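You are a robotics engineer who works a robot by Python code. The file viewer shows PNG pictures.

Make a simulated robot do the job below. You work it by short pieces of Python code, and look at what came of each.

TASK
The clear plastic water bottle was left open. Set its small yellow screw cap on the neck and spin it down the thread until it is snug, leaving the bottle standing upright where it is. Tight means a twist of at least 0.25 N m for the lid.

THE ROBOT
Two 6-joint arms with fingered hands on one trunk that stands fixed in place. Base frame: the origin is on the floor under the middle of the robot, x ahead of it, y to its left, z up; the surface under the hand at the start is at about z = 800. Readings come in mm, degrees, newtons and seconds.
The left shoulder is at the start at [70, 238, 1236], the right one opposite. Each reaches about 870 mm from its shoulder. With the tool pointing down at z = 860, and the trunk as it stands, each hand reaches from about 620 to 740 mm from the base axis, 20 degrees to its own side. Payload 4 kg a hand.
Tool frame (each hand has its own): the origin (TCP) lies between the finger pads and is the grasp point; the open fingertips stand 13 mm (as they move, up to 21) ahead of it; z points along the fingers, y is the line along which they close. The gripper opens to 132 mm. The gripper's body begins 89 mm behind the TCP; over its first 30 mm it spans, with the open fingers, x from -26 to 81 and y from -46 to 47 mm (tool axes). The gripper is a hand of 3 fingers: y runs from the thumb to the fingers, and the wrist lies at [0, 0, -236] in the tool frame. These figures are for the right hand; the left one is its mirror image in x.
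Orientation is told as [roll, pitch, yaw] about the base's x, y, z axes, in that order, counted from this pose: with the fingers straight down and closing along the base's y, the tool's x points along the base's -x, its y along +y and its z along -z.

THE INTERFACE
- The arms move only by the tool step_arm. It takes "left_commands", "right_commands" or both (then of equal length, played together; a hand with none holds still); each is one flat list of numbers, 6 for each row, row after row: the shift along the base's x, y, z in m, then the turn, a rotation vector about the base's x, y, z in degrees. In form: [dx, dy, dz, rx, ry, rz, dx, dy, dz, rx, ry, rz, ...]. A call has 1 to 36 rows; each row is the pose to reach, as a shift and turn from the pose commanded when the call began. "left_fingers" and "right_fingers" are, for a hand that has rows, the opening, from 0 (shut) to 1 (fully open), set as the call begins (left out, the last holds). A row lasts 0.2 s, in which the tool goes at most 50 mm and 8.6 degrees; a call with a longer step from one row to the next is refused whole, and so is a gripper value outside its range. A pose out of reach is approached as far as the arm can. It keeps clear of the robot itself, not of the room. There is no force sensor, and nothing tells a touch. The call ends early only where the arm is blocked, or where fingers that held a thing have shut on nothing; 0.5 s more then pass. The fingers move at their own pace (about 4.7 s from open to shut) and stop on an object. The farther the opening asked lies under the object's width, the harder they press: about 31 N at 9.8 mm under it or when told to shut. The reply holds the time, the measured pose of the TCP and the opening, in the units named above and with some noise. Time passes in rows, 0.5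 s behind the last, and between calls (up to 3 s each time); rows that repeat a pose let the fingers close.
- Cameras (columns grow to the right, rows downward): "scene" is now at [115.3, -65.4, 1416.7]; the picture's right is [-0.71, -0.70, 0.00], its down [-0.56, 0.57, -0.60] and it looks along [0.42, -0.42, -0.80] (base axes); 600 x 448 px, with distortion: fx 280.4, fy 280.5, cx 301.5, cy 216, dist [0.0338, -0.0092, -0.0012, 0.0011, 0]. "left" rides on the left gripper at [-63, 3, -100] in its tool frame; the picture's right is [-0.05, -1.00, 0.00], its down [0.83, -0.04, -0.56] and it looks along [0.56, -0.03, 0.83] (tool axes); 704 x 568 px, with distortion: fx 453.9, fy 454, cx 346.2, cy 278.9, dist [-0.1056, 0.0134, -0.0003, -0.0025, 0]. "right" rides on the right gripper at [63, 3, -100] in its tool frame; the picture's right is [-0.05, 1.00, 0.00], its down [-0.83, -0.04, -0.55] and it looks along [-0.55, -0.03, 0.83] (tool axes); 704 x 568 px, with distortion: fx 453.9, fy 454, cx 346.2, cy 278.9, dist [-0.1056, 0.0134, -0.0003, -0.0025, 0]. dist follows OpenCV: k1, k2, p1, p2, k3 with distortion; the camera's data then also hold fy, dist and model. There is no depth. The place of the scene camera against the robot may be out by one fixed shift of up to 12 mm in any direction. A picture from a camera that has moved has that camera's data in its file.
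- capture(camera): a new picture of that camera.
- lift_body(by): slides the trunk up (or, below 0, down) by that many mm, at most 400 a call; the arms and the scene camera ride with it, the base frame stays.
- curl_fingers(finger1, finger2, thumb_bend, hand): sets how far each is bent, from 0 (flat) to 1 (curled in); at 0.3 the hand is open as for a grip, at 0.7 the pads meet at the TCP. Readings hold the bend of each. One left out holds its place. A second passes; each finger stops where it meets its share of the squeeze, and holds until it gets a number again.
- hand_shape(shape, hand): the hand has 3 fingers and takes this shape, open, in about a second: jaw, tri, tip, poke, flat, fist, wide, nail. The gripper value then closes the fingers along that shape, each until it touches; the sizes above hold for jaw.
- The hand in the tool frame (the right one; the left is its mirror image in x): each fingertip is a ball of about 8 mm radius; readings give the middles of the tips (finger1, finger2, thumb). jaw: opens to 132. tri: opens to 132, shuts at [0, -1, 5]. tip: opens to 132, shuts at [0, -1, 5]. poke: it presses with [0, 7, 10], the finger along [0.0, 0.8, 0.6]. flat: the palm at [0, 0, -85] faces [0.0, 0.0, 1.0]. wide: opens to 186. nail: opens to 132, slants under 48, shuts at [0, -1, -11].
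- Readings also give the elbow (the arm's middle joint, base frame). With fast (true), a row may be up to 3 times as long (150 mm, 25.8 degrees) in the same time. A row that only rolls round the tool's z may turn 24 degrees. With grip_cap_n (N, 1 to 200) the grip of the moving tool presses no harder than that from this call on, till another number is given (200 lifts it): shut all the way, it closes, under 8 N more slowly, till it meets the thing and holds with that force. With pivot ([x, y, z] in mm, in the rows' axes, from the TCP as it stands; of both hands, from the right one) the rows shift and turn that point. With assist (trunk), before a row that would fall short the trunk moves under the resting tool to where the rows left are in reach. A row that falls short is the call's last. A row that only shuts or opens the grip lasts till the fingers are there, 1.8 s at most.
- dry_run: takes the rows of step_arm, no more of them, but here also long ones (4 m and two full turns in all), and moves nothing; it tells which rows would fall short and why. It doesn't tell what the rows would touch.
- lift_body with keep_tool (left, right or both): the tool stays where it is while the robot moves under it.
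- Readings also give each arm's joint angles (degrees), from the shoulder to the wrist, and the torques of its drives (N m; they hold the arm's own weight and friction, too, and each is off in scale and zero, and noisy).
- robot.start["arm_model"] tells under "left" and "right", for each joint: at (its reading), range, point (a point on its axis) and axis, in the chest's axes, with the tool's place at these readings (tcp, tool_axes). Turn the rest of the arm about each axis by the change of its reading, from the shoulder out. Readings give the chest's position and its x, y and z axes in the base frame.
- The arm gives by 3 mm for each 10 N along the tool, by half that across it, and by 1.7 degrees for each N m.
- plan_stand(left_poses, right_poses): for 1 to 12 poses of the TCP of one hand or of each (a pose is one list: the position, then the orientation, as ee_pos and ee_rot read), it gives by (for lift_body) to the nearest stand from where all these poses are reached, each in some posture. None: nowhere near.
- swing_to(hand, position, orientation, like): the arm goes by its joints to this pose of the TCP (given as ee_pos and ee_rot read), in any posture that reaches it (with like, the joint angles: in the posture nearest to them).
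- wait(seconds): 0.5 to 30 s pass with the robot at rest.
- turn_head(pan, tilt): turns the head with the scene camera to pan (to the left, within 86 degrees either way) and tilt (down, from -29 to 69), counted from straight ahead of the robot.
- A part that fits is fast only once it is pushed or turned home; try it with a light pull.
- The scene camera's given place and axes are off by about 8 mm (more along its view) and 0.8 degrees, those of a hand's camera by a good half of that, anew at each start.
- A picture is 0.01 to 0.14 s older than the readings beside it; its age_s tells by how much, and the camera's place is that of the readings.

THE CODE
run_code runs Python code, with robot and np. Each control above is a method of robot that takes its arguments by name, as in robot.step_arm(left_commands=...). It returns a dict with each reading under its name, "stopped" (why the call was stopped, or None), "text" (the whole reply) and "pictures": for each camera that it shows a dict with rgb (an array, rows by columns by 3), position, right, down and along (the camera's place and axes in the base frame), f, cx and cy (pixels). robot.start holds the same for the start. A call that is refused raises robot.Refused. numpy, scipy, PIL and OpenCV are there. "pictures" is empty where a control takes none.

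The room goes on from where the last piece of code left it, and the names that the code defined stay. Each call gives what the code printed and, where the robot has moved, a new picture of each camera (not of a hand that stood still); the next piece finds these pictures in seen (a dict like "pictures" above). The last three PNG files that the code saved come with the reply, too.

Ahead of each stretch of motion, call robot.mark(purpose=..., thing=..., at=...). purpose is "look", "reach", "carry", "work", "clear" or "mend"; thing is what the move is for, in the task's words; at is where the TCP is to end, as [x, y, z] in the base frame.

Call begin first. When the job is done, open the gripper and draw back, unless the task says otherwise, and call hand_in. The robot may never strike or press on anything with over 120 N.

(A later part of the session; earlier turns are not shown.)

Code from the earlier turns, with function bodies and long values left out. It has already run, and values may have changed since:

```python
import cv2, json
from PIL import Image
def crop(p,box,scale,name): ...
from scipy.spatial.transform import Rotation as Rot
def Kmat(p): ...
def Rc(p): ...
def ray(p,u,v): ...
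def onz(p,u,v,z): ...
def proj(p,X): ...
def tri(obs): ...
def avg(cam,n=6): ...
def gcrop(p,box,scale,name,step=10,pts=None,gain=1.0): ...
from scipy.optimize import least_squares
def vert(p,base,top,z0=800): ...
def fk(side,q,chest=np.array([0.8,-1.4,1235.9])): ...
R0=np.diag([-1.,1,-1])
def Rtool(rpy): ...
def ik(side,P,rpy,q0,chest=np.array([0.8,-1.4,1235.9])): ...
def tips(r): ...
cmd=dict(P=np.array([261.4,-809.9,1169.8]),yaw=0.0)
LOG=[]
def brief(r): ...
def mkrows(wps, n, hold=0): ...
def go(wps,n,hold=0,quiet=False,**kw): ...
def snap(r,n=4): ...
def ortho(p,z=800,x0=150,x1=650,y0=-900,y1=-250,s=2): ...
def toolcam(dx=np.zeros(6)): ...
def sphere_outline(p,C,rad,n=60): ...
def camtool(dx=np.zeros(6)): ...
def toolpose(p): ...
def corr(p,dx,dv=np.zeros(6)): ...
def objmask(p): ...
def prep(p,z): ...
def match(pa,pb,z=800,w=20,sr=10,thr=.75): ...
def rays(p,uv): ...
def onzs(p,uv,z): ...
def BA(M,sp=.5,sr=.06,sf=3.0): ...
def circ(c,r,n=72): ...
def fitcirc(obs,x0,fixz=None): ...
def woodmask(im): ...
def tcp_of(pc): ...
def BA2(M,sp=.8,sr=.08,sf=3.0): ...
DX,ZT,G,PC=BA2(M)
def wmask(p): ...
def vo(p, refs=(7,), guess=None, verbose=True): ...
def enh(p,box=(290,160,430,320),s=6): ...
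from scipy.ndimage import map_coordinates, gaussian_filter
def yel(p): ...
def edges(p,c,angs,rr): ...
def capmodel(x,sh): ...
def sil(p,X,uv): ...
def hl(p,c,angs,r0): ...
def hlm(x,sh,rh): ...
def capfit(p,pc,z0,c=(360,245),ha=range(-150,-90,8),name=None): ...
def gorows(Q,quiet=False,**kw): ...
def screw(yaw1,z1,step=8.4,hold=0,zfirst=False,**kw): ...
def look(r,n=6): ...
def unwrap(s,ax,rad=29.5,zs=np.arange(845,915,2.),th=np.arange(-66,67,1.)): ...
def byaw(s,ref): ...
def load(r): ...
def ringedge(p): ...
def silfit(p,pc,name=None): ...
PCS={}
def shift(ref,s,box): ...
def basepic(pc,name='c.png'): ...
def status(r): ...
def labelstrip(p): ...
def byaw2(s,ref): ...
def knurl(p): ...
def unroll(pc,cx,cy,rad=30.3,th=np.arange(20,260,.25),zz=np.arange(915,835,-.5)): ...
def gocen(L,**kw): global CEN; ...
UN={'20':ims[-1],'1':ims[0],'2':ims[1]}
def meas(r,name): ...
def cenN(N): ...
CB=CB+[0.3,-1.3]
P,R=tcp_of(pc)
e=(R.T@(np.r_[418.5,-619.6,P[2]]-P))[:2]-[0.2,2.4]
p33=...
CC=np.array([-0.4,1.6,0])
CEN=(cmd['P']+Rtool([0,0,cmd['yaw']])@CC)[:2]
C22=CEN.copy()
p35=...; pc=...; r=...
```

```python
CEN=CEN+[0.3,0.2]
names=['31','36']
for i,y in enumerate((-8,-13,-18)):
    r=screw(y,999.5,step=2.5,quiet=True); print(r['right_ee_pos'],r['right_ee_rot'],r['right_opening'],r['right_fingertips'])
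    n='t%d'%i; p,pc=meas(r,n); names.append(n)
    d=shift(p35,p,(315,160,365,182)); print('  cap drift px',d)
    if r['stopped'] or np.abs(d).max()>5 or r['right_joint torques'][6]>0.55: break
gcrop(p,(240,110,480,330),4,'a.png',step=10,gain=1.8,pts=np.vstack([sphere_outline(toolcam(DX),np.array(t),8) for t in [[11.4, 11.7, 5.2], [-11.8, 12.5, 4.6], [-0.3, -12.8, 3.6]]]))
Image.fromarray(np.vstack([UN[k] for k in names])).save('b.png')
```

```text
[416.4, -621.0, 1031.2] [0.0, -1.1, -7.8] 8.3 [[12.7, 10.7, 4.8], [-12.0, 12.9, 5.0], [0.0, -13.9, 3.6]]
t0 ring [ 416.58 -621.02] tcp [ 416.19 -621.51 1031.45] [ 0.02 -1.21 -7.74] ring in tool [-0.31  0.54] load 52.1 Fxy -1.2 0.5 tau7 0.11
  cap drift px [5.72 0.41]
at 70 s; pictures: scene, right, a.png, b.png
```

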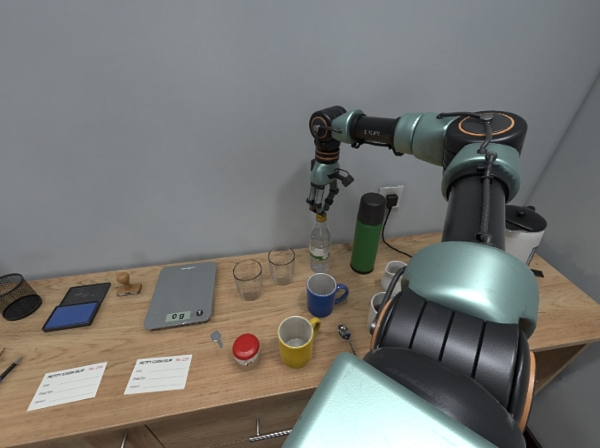

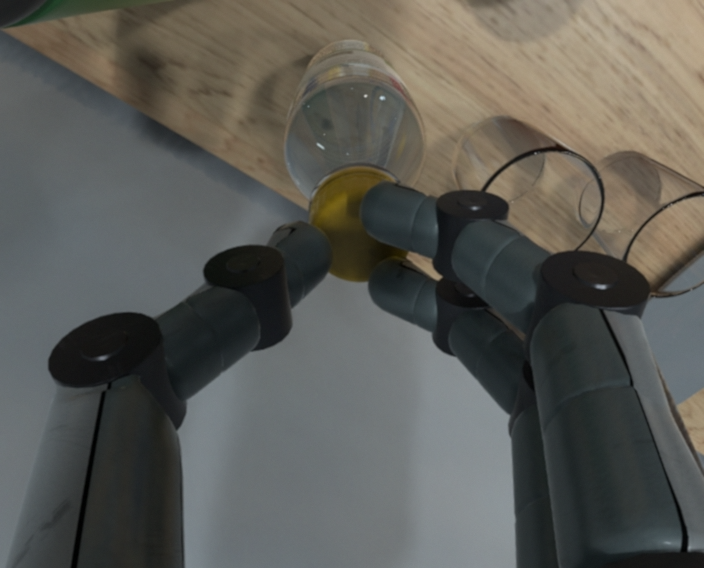

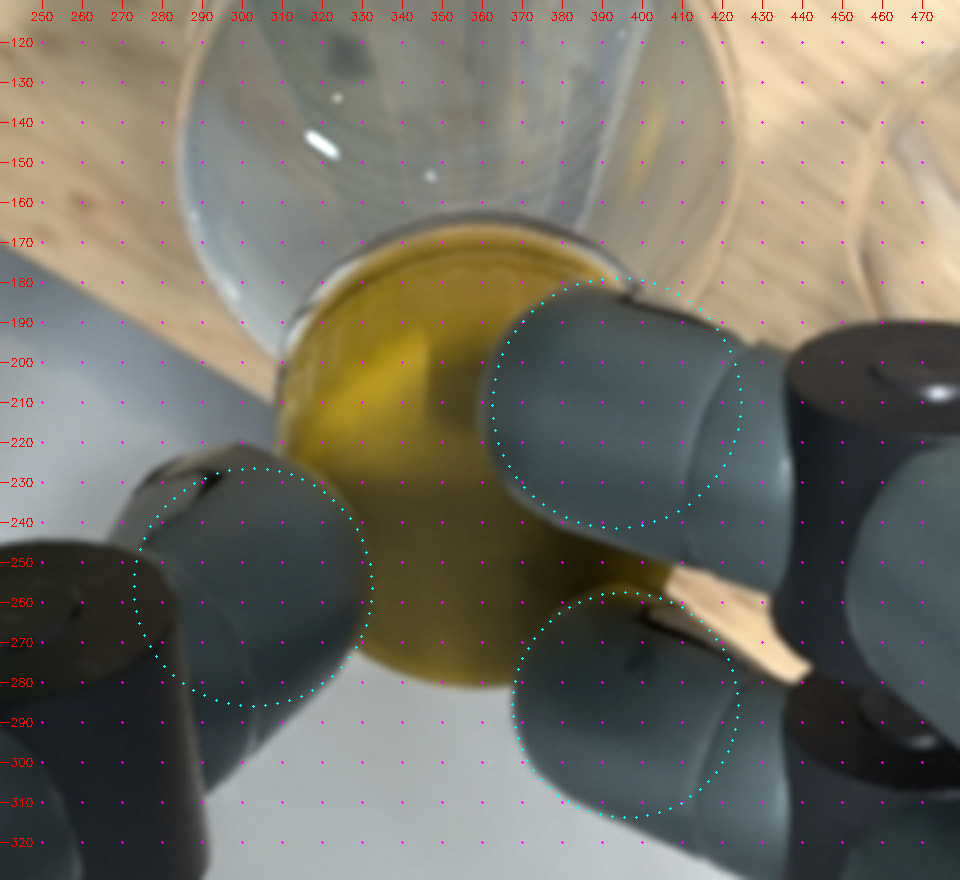

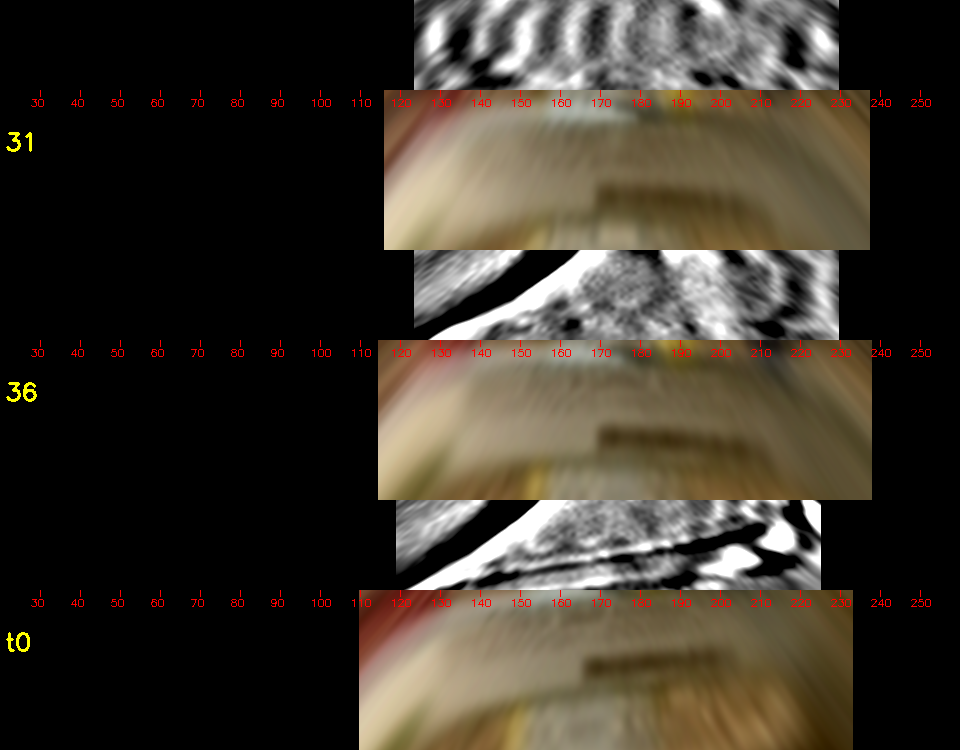

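```python
def meas(r,name,p=None):
    if p is None: p=snap(r,8)
    pc=vo(p,(0,1,2,7),verbose=False); PCS[name]=pc; P,R=tcp_of(pc)
    c0=(P+R@[0,2.4,0])[:2]
    for it in range(2):
        a=np.arctan2(*(pc['position'][:2]-c0)[::-1]); top=proj(pc,np.r_[c0+15.95*np.array([np.cos(a),np.sin(a)]),G[2]])[0]
        RE=edges(p,(top[0]-1.5,top[1]+50),range(-150,-62,6),lambda a:50); f=least_squares(lambda y:np.linalg.norm(onzs(pc,RE,G[2])[:,:2]-y,axis=1)-15.85,c0,loss='cauchy',f_scale=.2); c0=f.x
    t=r['right_joint torques']; top=(R.T@(np.r_[c0,1019]-P))[:2]
    print(name,'ring',c0,f.fun.std().round(2),'tcp',P,Rot.from_matrix(R@R0).as_euler('xyz',degrees=True),'cap in tool',top,'load',load(r),'Fxy',round(-(t[5]+.18)/.23,1),round((t[4]-.22)/.23,1),'tau7',t[6])
    u=unroll(pc,*c0); cv2.putText(u,name,(5,60),0,.8,(255,255,0),2)
    T,Z=np.meshgrid(np.radians(np.arange(20,260,.25)),np.arange(1020,1002,-.2)); uv=proj(pc,np.c_[c0[0]+15.3*np.cos(T.ravel()),c0[1]+15.3*np.sin(T.ravel()),Z.ravel()])
    g=map_coordinates(p['rgb'][...,:2].mean(2),[uv[:,1],uv[:,0]],order=3).reshape(T.shape); k=np.clip(128+(g/gaussian_filter(g,(0,25))-1)*2500,0,255)*(np.cos(T-a)>.6)
    UN[name]=np.vstack([np.repeat(k[...,None],3,2).astype(np.uint8),u]); return p,pc
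pt0=p; meas(r,'t0',pt0)
names=['36','t0']
for i,y in enumerate((-13,-18),1):
    r=screw(y,999.5,step=2.5,quiet=True); print(r['right_ee_pos'],r['right_ee_rot'],r['right_opening'],r['right_fingertips'])
    n='t%d'%i; p,pc=meas(r,n); names.append(n)
    d=shift(pt0,p,(318,160,368,182)); print('  cap drift px',d)
    if r['stopped'] or np.abs(d).max()>4 or r['right_joint torques'][6]>0.55: break
gcrop(p,(240,110,480,330),4,'a.png',step=10,gain=1.8,pts=np.vstack([sphere_outline(toolcam(DX),np.array(t),8) for t in [[11.4, 11.7, 5.2], [-11.8, 12.5, 4.6], [-0.3, -12.8, 3.6]]]))
Image.fromarray(np.vstack([UN[k] for k in names])).save('b.png')
```

```text
t0 ring [ 417.82 -618.37] 0.08 tcp [ 416.19 -621.51 1031.45] [ 0.02 -1.21 -7.74] cap in tool [-0.92  3.32] load 52.1 Fxy -1.2 0.5 tau7 0.11
[416.7, -621.4, 1031.6] [0.0, -1.2, -12.5] 9.2 [[12.0, 12.4, 4.7], [-12.4, 15.1, 5.6], [0.0, -13.9, 3.6]]
t1 ring [ 418.4  -620.67] 0.8 tcp [ 416.68 -622.23 1031.72] [ -0.    -1.1  -12.52] cap in tool [-1.09  1.9 ] load 51.0 Fxy 0.5 0.9 tau7 0.13
  cap drift px [6.52 0.99]
at 71 s; pictures: scene, right, a.png, b.png
```

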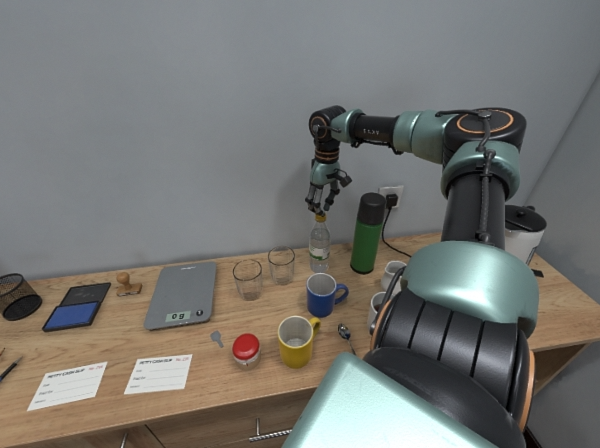

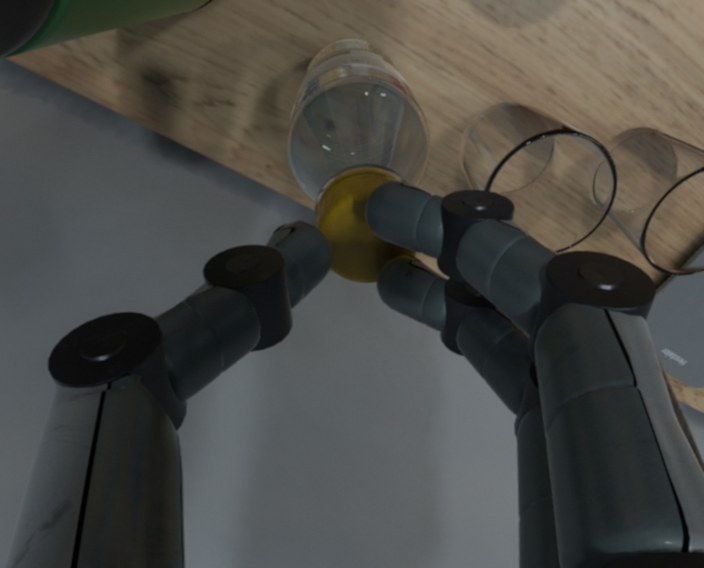

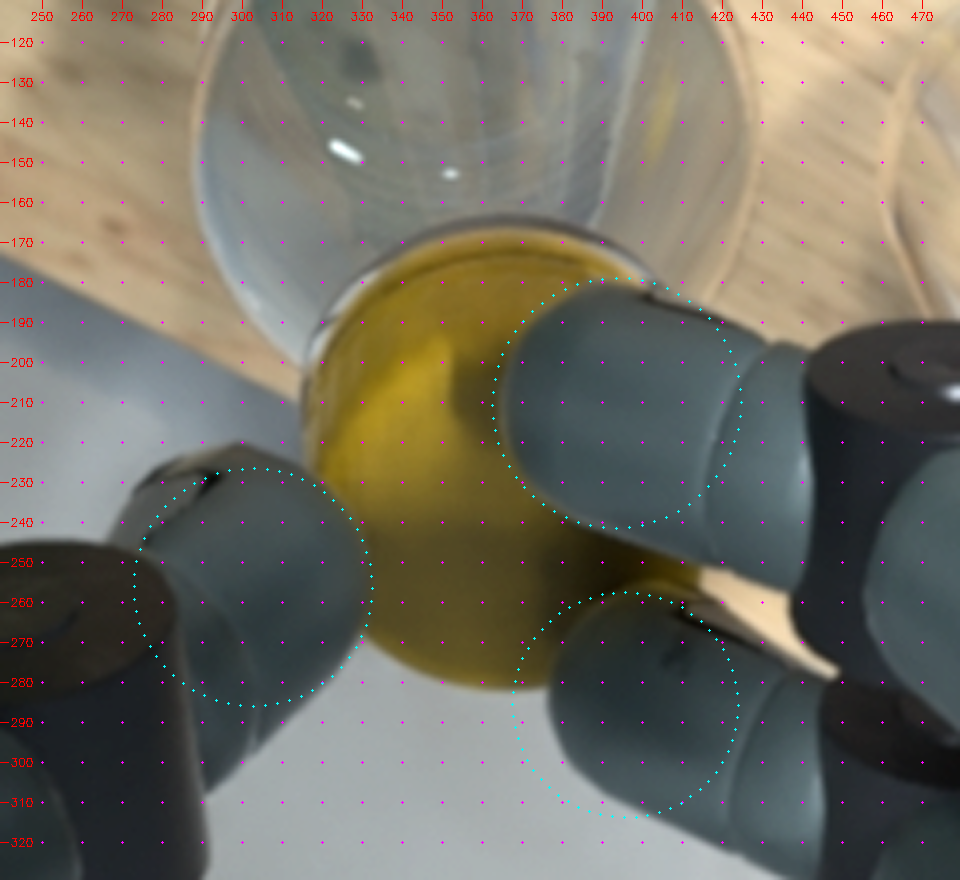

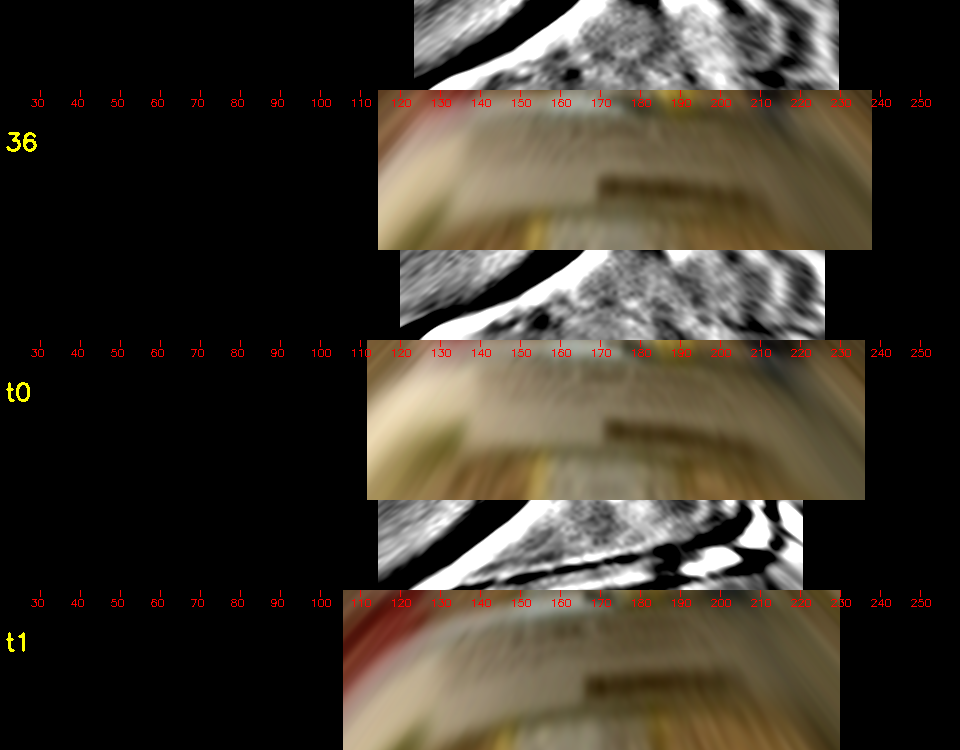

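```python
pn=avg('right',3); print('drift since',shift(p,pn,(325,160,372,182)))
robot.mark(purpose="mend",thing="yellow screw cap",at=[418,-623,1035])
r=gocen([(CEN+d,z,y) for d,z,y in [((0,-0.6),1011,-12),((0,-1.0),1021,-11),((0,-0.6),1027,-11),((0,0),1031,-11),((0,0.5),1034,-11),((0,0.5),1034,-11)]])
p37,pc=meas(r,'37'); basepic(pc)
gcrop(p37,(240,110,480,330),4,'a.png',step=10,gain=1.8,pts=np.vstack([sphere_outline(toolcam(DX),np.array(t),8) for t in [[11.4, 11.7, 5.2], [-11.8, 12.5, 4.6], [-0.3, -12.8, 3.6]]]))
Image.fromarray(np.vstack([UN[k] for k in ('31','32','37')])).save('b.png')
```

```text
drift since [-0.01  0.01]
t 73.0 stopped None cmd [ 420.21 -624.01 1034.  ] -11.0
   right_ee_pos [417.7, -623.1, 1036.7]
   right_ee_rot [-0.1, 0.0, -11.1]
   right_opening 9.2
   right_bend [0.67, 0.67, 0.67]
   right_fingertips [[12.1, 12.9, 4.7], [-12.4, 11.3, 5.1], [0.0, -13.9, 3.6]]
   right_joint angles [-8.1, 102.8, 0.0, 81.9, -76.3, 83.7, 93.2]
   right_joint torques [8.58, 14.18, -0.97, -1.65, 0.27, -0.3, 0.1]
   chest position [2.2, -0.0, 1234.5]
37 ring [ 418.32 -619.57] 0.09 tcp [ 418.45 -623.13 1037.31] [  0.03   0.   -11.05] cap in tool [0.81 3.46] load -0.5 Fxy 0.5 0.2 tau7 0.1
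at 73 s; pictures: scene, right, left, c.png, a.png, b.png
```

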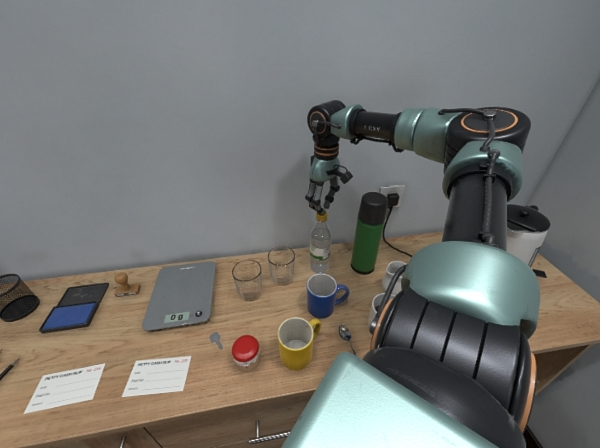

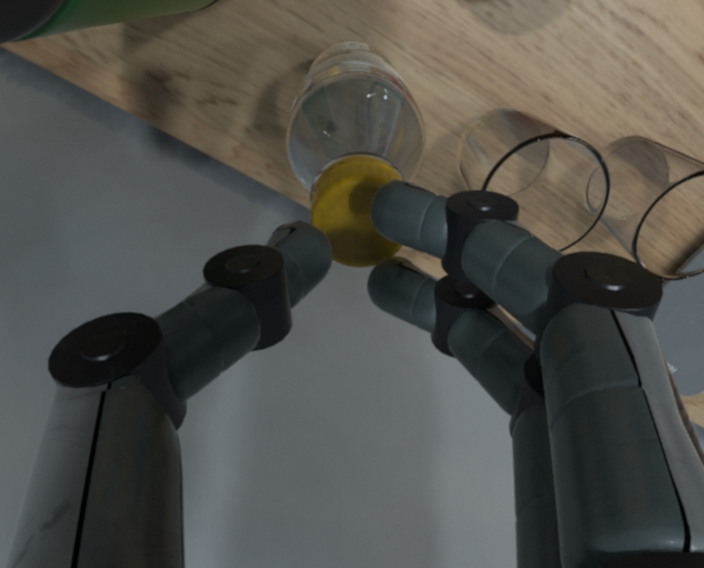

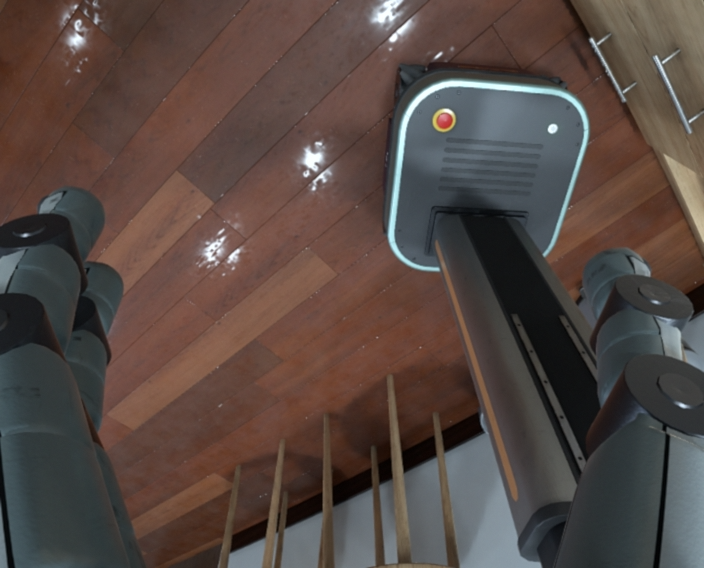

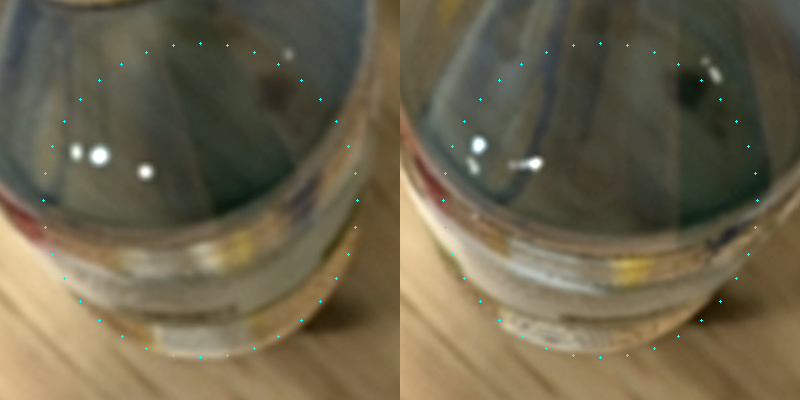

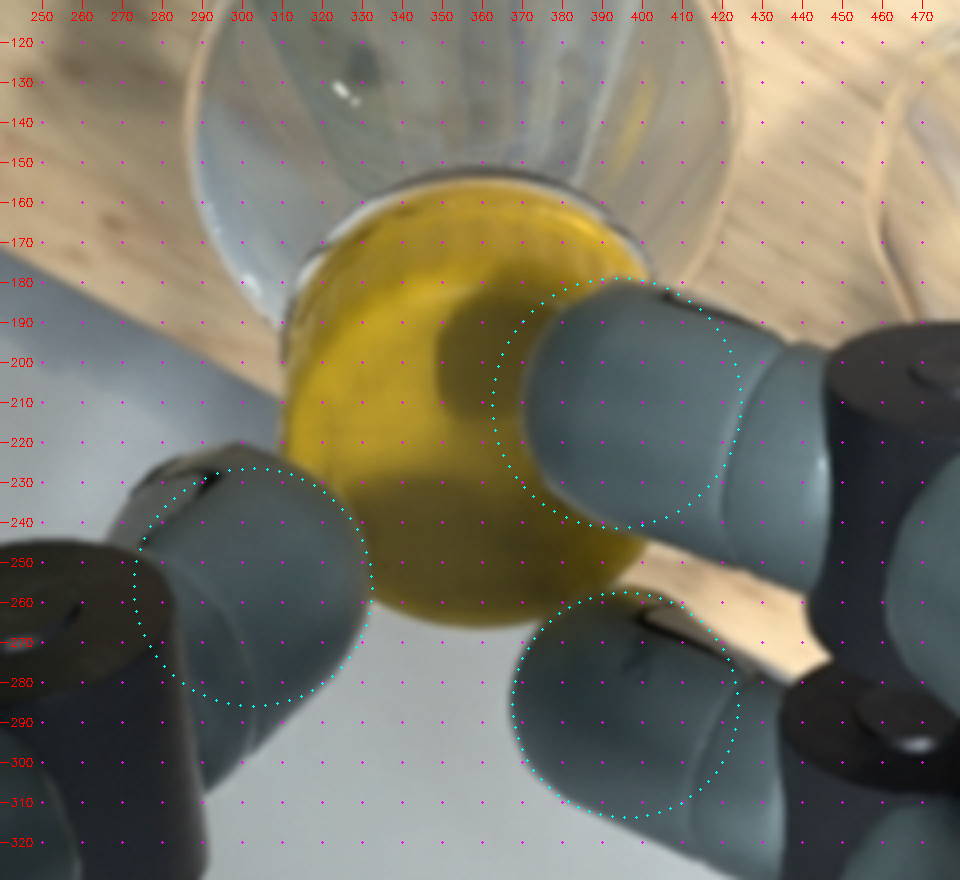

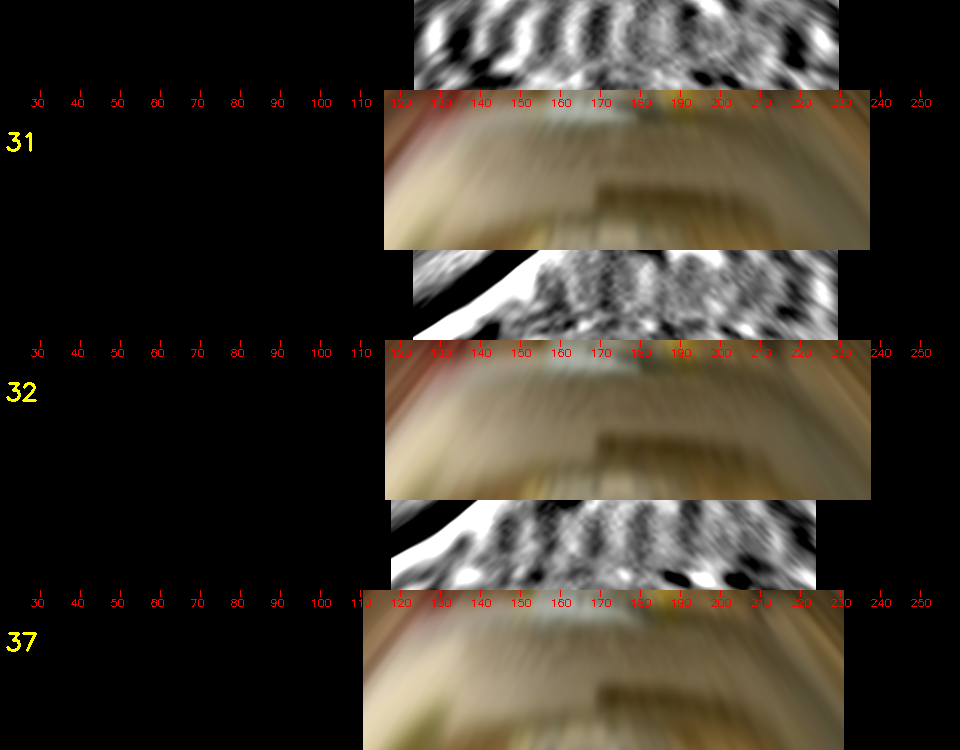

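```python
robot.mark(purpose="work",thing="yellow screw cap",at=[419,-622,1027])
CC=np.array([0.2,1.8,0]); CB=(cmd['P']+Rtool([0,0,cmd['yaw']])@CC)[:2]+[-0.1,1.4]
r=gocen([(CB,z,-11) for z in (1033.5,1032,1030.5,1029.5)],right_fingers=16/132)
p38,pc=meas(r,'38'); TF=r['right_fingertips']
def tipcircle(r):
    f=np.array(r['right_fingertips']); return least_squares(lambda x:np.linalg.norm(f[:,:2]-x[:2],axis=1)-x[2],[0.1,2,18]).x
print('tip circle',tipcircle(r))
gcrop(p38,(240,110,480,330),4,'a.png',step=10,gain=1.8,pts=np.vstack([sphere_outline(toolcam(DX),np.array(t),8) for t in TF]))
```

```text
t 74.1 stopped None cmd [ 420.11 -622.61 1029.5 ] -11.0
   right_ee_pos [419.2, -622.6, 1032.7]
   right_ee_rot [-0.1, 0.0, -11.1]
   right_opening 15.9
   right_bend [0.65, 0.65, 0.66]
   right_fingertips [[12.3, 15.4, 5.2], [-11.8, 15.8, 4.8], [0.2, -17.1, 4.6]]
   right_joint angles [-9.4, 103.4, 0.0, 81.9, -75.5, 82.4, 93.2]
   right_joint torques [8.72, 13.24, -1.06, -1.48, 0.32, -0.32, -0.05]
   chest position [2.2, 0.1, 1234.5]
38 ring [ 418.41 -619.26] 0.08 tcp [ 419.96 -622.04 1033.08] [ -0.1    0.   -11.04] cap in tool [2.05 2.45] load 0.5 Fxy 0.6 0.4 tau7 -0.05
tip circle [ 0.02  1.47 18.57]
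at 74 s; pictures: scene, right, a.png
```

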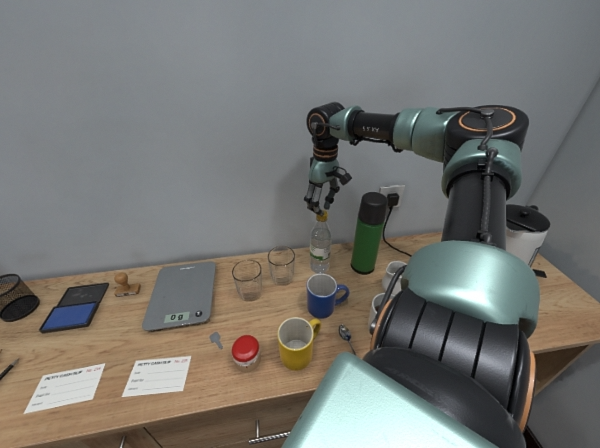

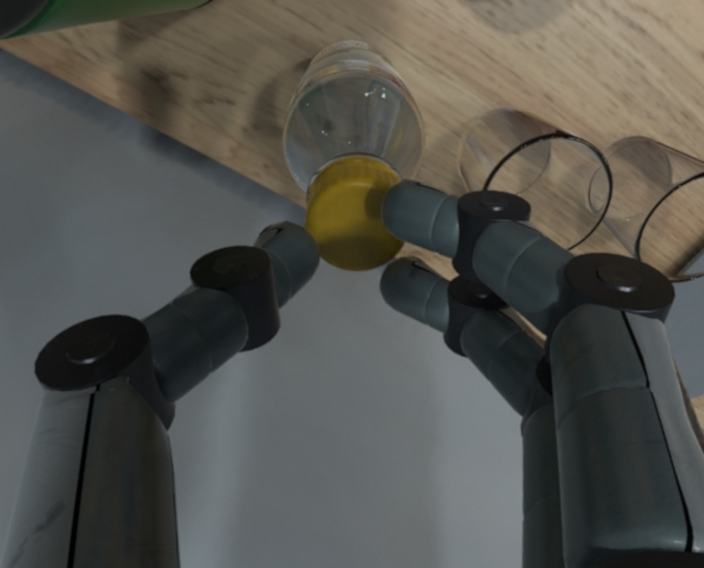

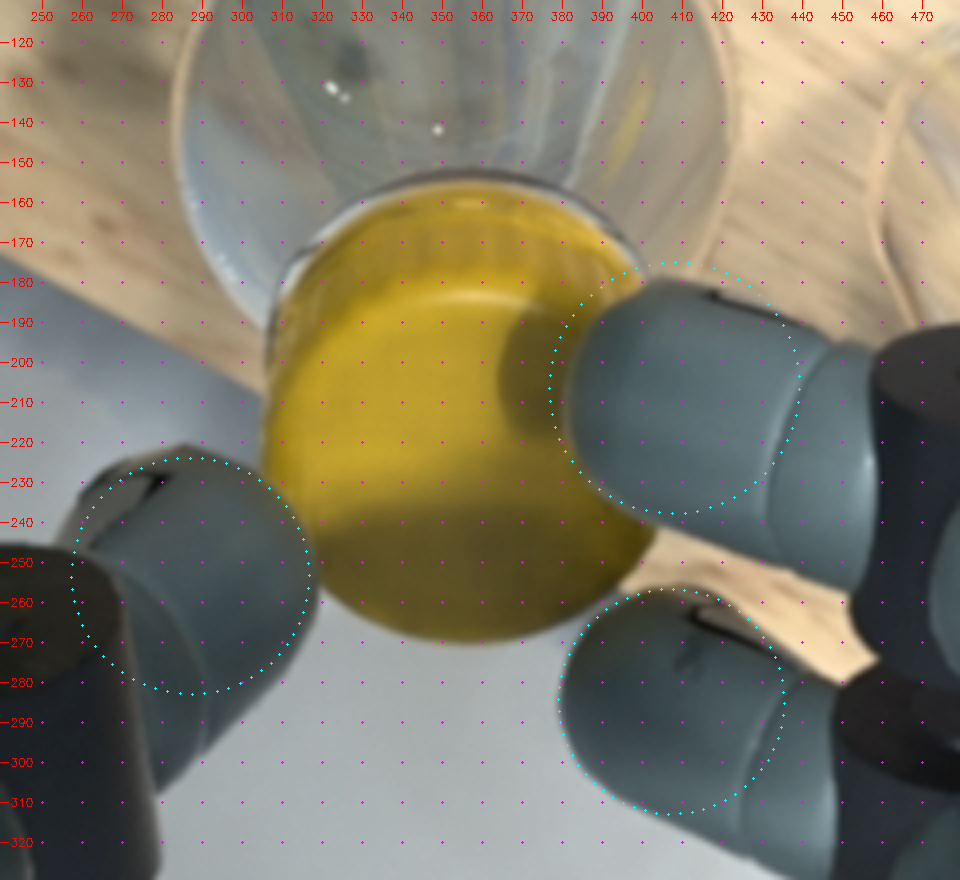

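```python
CB=CB+[-1.5,0.7]
r=gocen([(CB,z,-11) for z in (1029.2,1028,1026.3,1025,1024.5)],quiet=True); print(r['right_ee_pos'],r['right_opening'],r['right_fingertips'],tipcircle(r))
p39,pc=meas(r,'39'); P,R=tcp_of(pc); e=(R.T@(np.r_[418.4,-619.4,P[2]]-P))[:2]-[0.3,1.8]; print('err',e)
def cenN(N): return CB+np.array([0.01*N,-min(N,20)*0.085-max(N-20,0)*0.015])
if np.abs(e).max()<1.2:
    CB=CB+(R@np.r_[e,0])[:2]*0.7
    r=gocen([(cenN(N),z,-11) for N,z in [(4,1022.5),(10,1019),(16,1015.5),(20,1013.5)]])
    p39,pc=meas(r,'40'); print(tipcircle(r))
gcrop(p39,(240,110,480,330),4,'a.png',step=10,gain=1.8,pts=np.vstack([sphere_outline(toolcam(DX),np.array(t),8) for t in TF]))
```

```text
[417.1, -620.4, 1030.5] 16.0 [[12.5, 14.7, 3.7], [-12.6, 15.0, 3.8], [0.2, -17.1, 4.6]] [-0.21  1.34 18.44]
39 ring [ 418.1  -619.05] 0.07 tcp [ 417.56 -619.98 1031.15] [ -0.06  -0.2  -11.11] cap in tool [-0.31  1.03] load 7.0 Fxy -0.5 -0.1 tau7 -0.07
err [-1.01 -1.07]
t 76.6 stopped None cmd [ 419.36 -624.48 1013.5 ] -11.0
   right_ee_pos [417.5, -619.5, 1029.2]
   right_ee_rot [0.2, -0.6, -11.0]
   right_opening 16.1
   right_bend [0.67, 0.67, 0.65]
   right_fingertips [[12.2, 13.6, 4.2], [-11.8, 14.1, 4.5], [0.2, -17.1, 4.6]]
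   right_joint angles [-9.4, 102.3, 0.0, 81.6, -76.1, 82.0, 92.7]
   right_joint torques [-0.13, 4.45, -0.63, -1.3, -0.95, -0.06, -0.01]
   chest position [-1.7, 4.4, 1234.5]
40 ring [ 418.15 -619.58] 0.06 tcp [ 417.75 -619.82 1030.48] [  0.21  -0.5  -11.05] cap in tool [-0.25  0.27] load 24.7 Fxy -0.5 -5.1 tau7 -0.01
[-0.07  0.7  17.8 ]
at 77 s; pictures: scene, left, a.png
```

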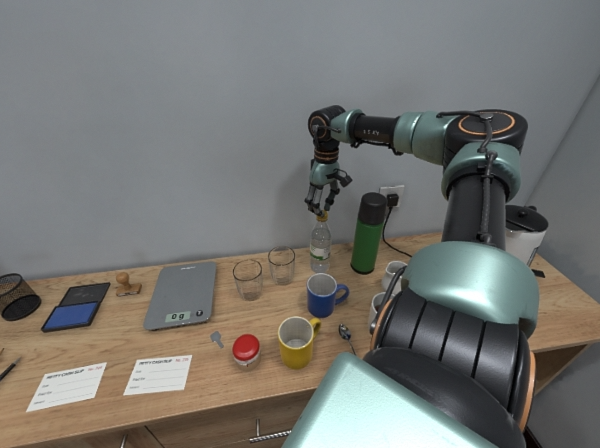

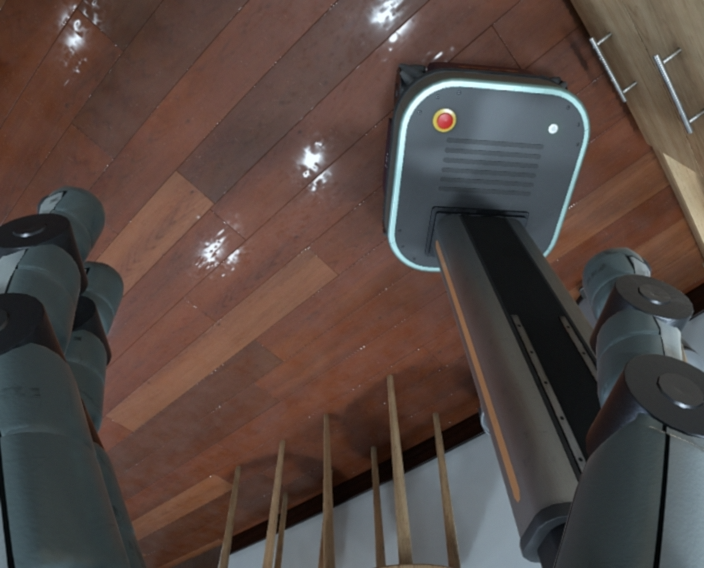

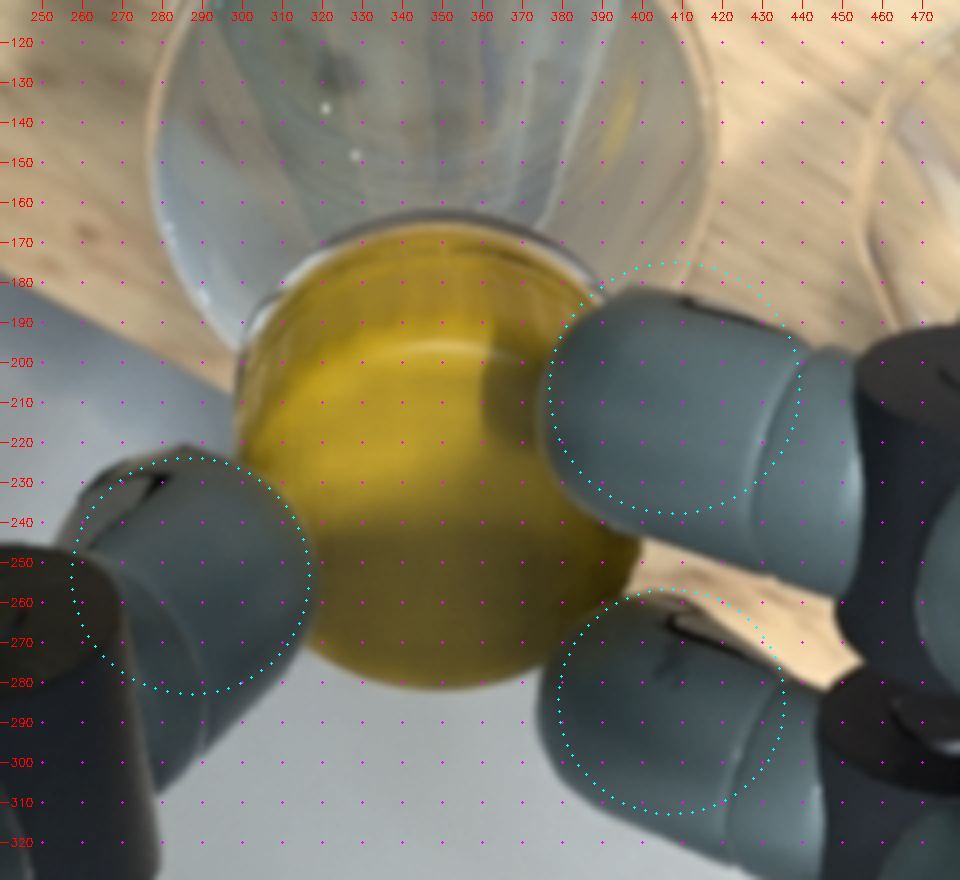

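```python
TILT=0.0
def lean(d,dxyz,n=3):
    global TILT,CEN
    ax=np.array([np.cos(np.radians(cmd['yaw'])),np.sin(np.radians(cmd['yaw'])),0]); rows=[]
    for i in range(1,n+1): rows+=[float(v) for v in np.r_[np.array(dxyz)/1000*i/n,ax*d*i/n]]
    r=robot.step_arm(right_commands=rows); cmd['P']=cmd['P']+dxyz; CEN=CEN+dxyz[:2]; TILT+=d
    LOG.append((cmd['P'].copy(),cmd['yaw'],{k:v for k,v in r.items() if k!='pictures'})); brief(r); return r
r=lean(2.0,[0.1,1.6,-1])
p41,pc=meas(r,'41')
gcrop(p41,(240,110,480,330),4,'a.png',step=10,gain=1.8,pts=np.vstack([sphere_outline(toolcam(DX),np.array(t),8) for t in TF]))
for nm,b in dict(thumb=(262,215,322,250),f1=(378,178,440,250),f2=(372,262,440,322),cap=(310,160,365,182)).items(): print(nm,shift(p39,p41,b))
```

```text
t 77.7 stopped None cmd [ 419.46 -622.88 1012.5 ] -11.0
   right_ee_pos [417.3, -619.8, 1029.3]
   right_ee_rot [2.0, -0.6, -11.2]
   right_opening 15.0
   right_bend [0.66, 0.66, 0.65]
   right_fingertips [[12.0, 15.6, 4.6], [-12.1, 14.2, 4.4], [0.2, -17.1, 4.6]]
   right_joint angles [-9.5, 102.2, 0.0, 80.4, -74.2, 82.1, 91.5]
   right_joint torques [-1.72, 3.35, -1.12, 0.82, -0.03, -0.04, 0.01]
   chest position [-1.6, 3.5, 1234.8]
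41 ring [ 418.29 -619.33] 0.12 tcp [ 417.73 -620.37 1030.58] [  2.05  -0.56 -11.22] cap in tool [-0.23  0.71] load 28.4 Fxy -0.6 -1.1 tau7 0.01
thumb [-0.07 -0.17]
f1 [ 0.03 -1.19]
f2 [ 0.73 -1.25]
cap [-0.36 -0.  ]
at 78 s; pictures: scene, a.png
```

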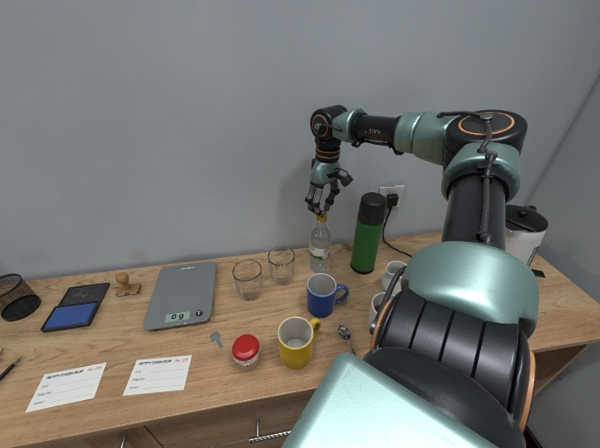

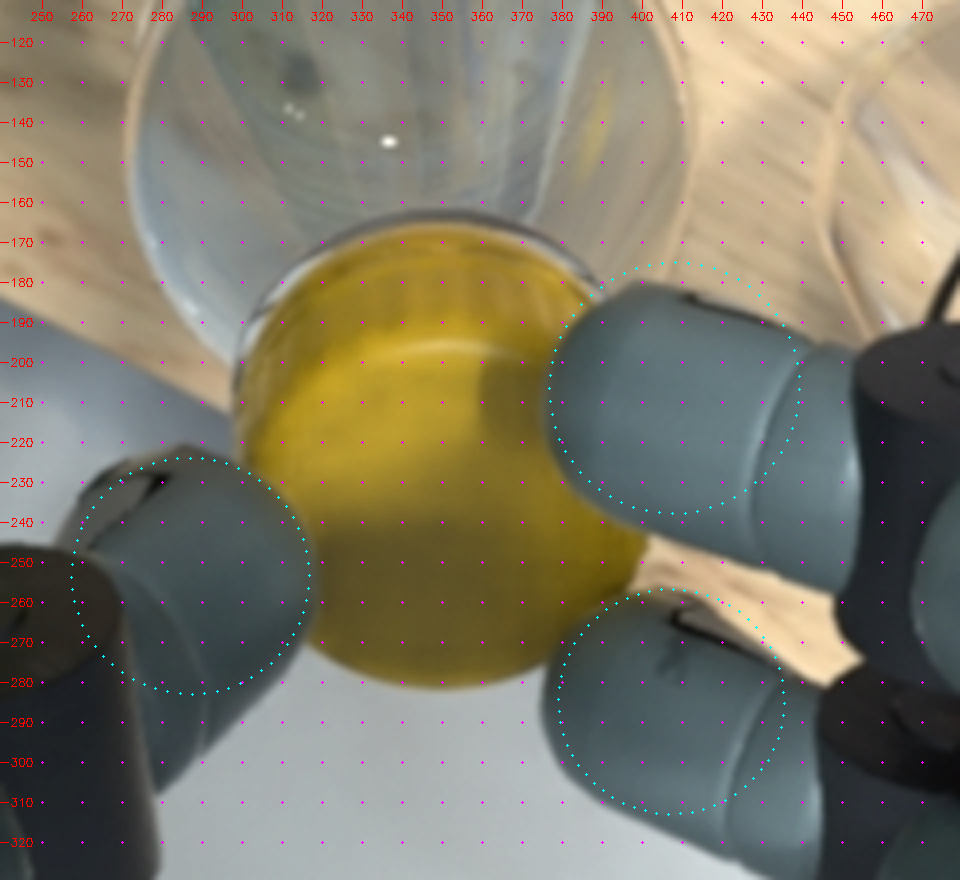

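```python
def fshift(p,ref=None):
    ref=p38 if ref is None else ref
    def sh(box):
        x0,y0,x1,y1=box; F=lambda q:gaussian_filter(1/(1+np.exp((q['rgb'][...,0].astype(float)-q['rgb'][...,2]-8)/4)),1.5); A=F(ref);B=F(p); Y,X=np.mgrid[y0:y1,x0:x1]
        return least_squares(lambda d:(A[y0:y1,x0:x1]-map_coordinates(B,[Y+d[1]-10,X+d[0]-10],order=1)).ravel(),[10,10.],diff_step=1e-2,loss='soft_l1',f_scale=.1).x-10
    print('   thumb',sh((272,212,326,256)),'f1',sh((368,186,402,246)),'f2',sh((366,250,430,268)),'cap',shift(p41,p,(310,160,365,182)))
fshift(p39);fshift(p41)
CC=np.array([0.,0.7,0]); CEN=(cmd['P']+Rtool([0,0,cmd['yaw']])@CC)[:2]
r=gocen([(CEN+[0.1*i,0.05*i],z,-11) for i,z in enumerate((1011,1008,1005,1003),1)],quiet=True); print(r['right_ee_pos'],r['right_opening'],r['right_fingertips'])
p42,pc=meas(r,'42'); fshift(p42); names=['38','42']; p=p42
if r['stopped'] is None and tcp_of(pc)[0][2]>1028:
    r=screw(-16,1003,step=2.5,quiet=True); print(r['right_ee_pos'],r['right_ee_rot'],r['right_opening'],r['right_fingertips'])
    p,pc=meas(r,'u0'); fshift(p); names.append('u0')
gcrop(p,(240,110,480,330),4,'a.png',step=10,gain=1.8,pts=np.vstack([sphere_outline(toolcam(DX),np.array(t),8) for t in TF]))
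Image.fromarray(np.vstack([UN[k] for k in names])).save('b.png')
```

```text
thumb [-1.5  -0.67] f1 [-6.57  2.01] f2 [0.52 4.16] cap [0.29 0.01]
   thumb [-0.67 -0.13] f1 [-5.43  0.31] f2 [2.8 3.1] cap [0. 0.]
[416.8, -618.9, 1028.6] 17.0 [[12.6, 15.0, 3.5], [-11.4, 15.1, 4.2], [0.2, -17.1, 4.6]]
42 ring [ 417.72 -617.94] 0.08 tcp [ 416.89 -618.94 1030.14] [  2.07  -0.97 -11.26] cap in tool [-0.44  0.74] load 43.4 Fxy -1.2 -2.7 tau7 -0.1
   thumb [-0.15  0.05] f1 [-3.54  1.15] f2 [4.94 3.89] cap [0.45 0.85]
[417.2, -620.8, 1029.6] [2.6, -0.7, -15.9] 15.7 [[11.7, 14.6, 5.0], [-12.1, 16.1, 5.6], [0.2, -17.1, 4.6]]
u0 ring [ 418.54 -619.14] 0.41 tcp [ 416.95 -619.09 1030.81] [  2.56  -0.8  -15.93] cap in tool [-1.38 -0.14] load 42.8 Fxy 0.1 -2.7 tau7 0.0
   thumb [-0.31  0.16] f1 [-2.52 -0.59] f2 [9.55 2.65] cap [3.84 2.92]
at 80 s; pictures: scene, right, a.png, b.png
```

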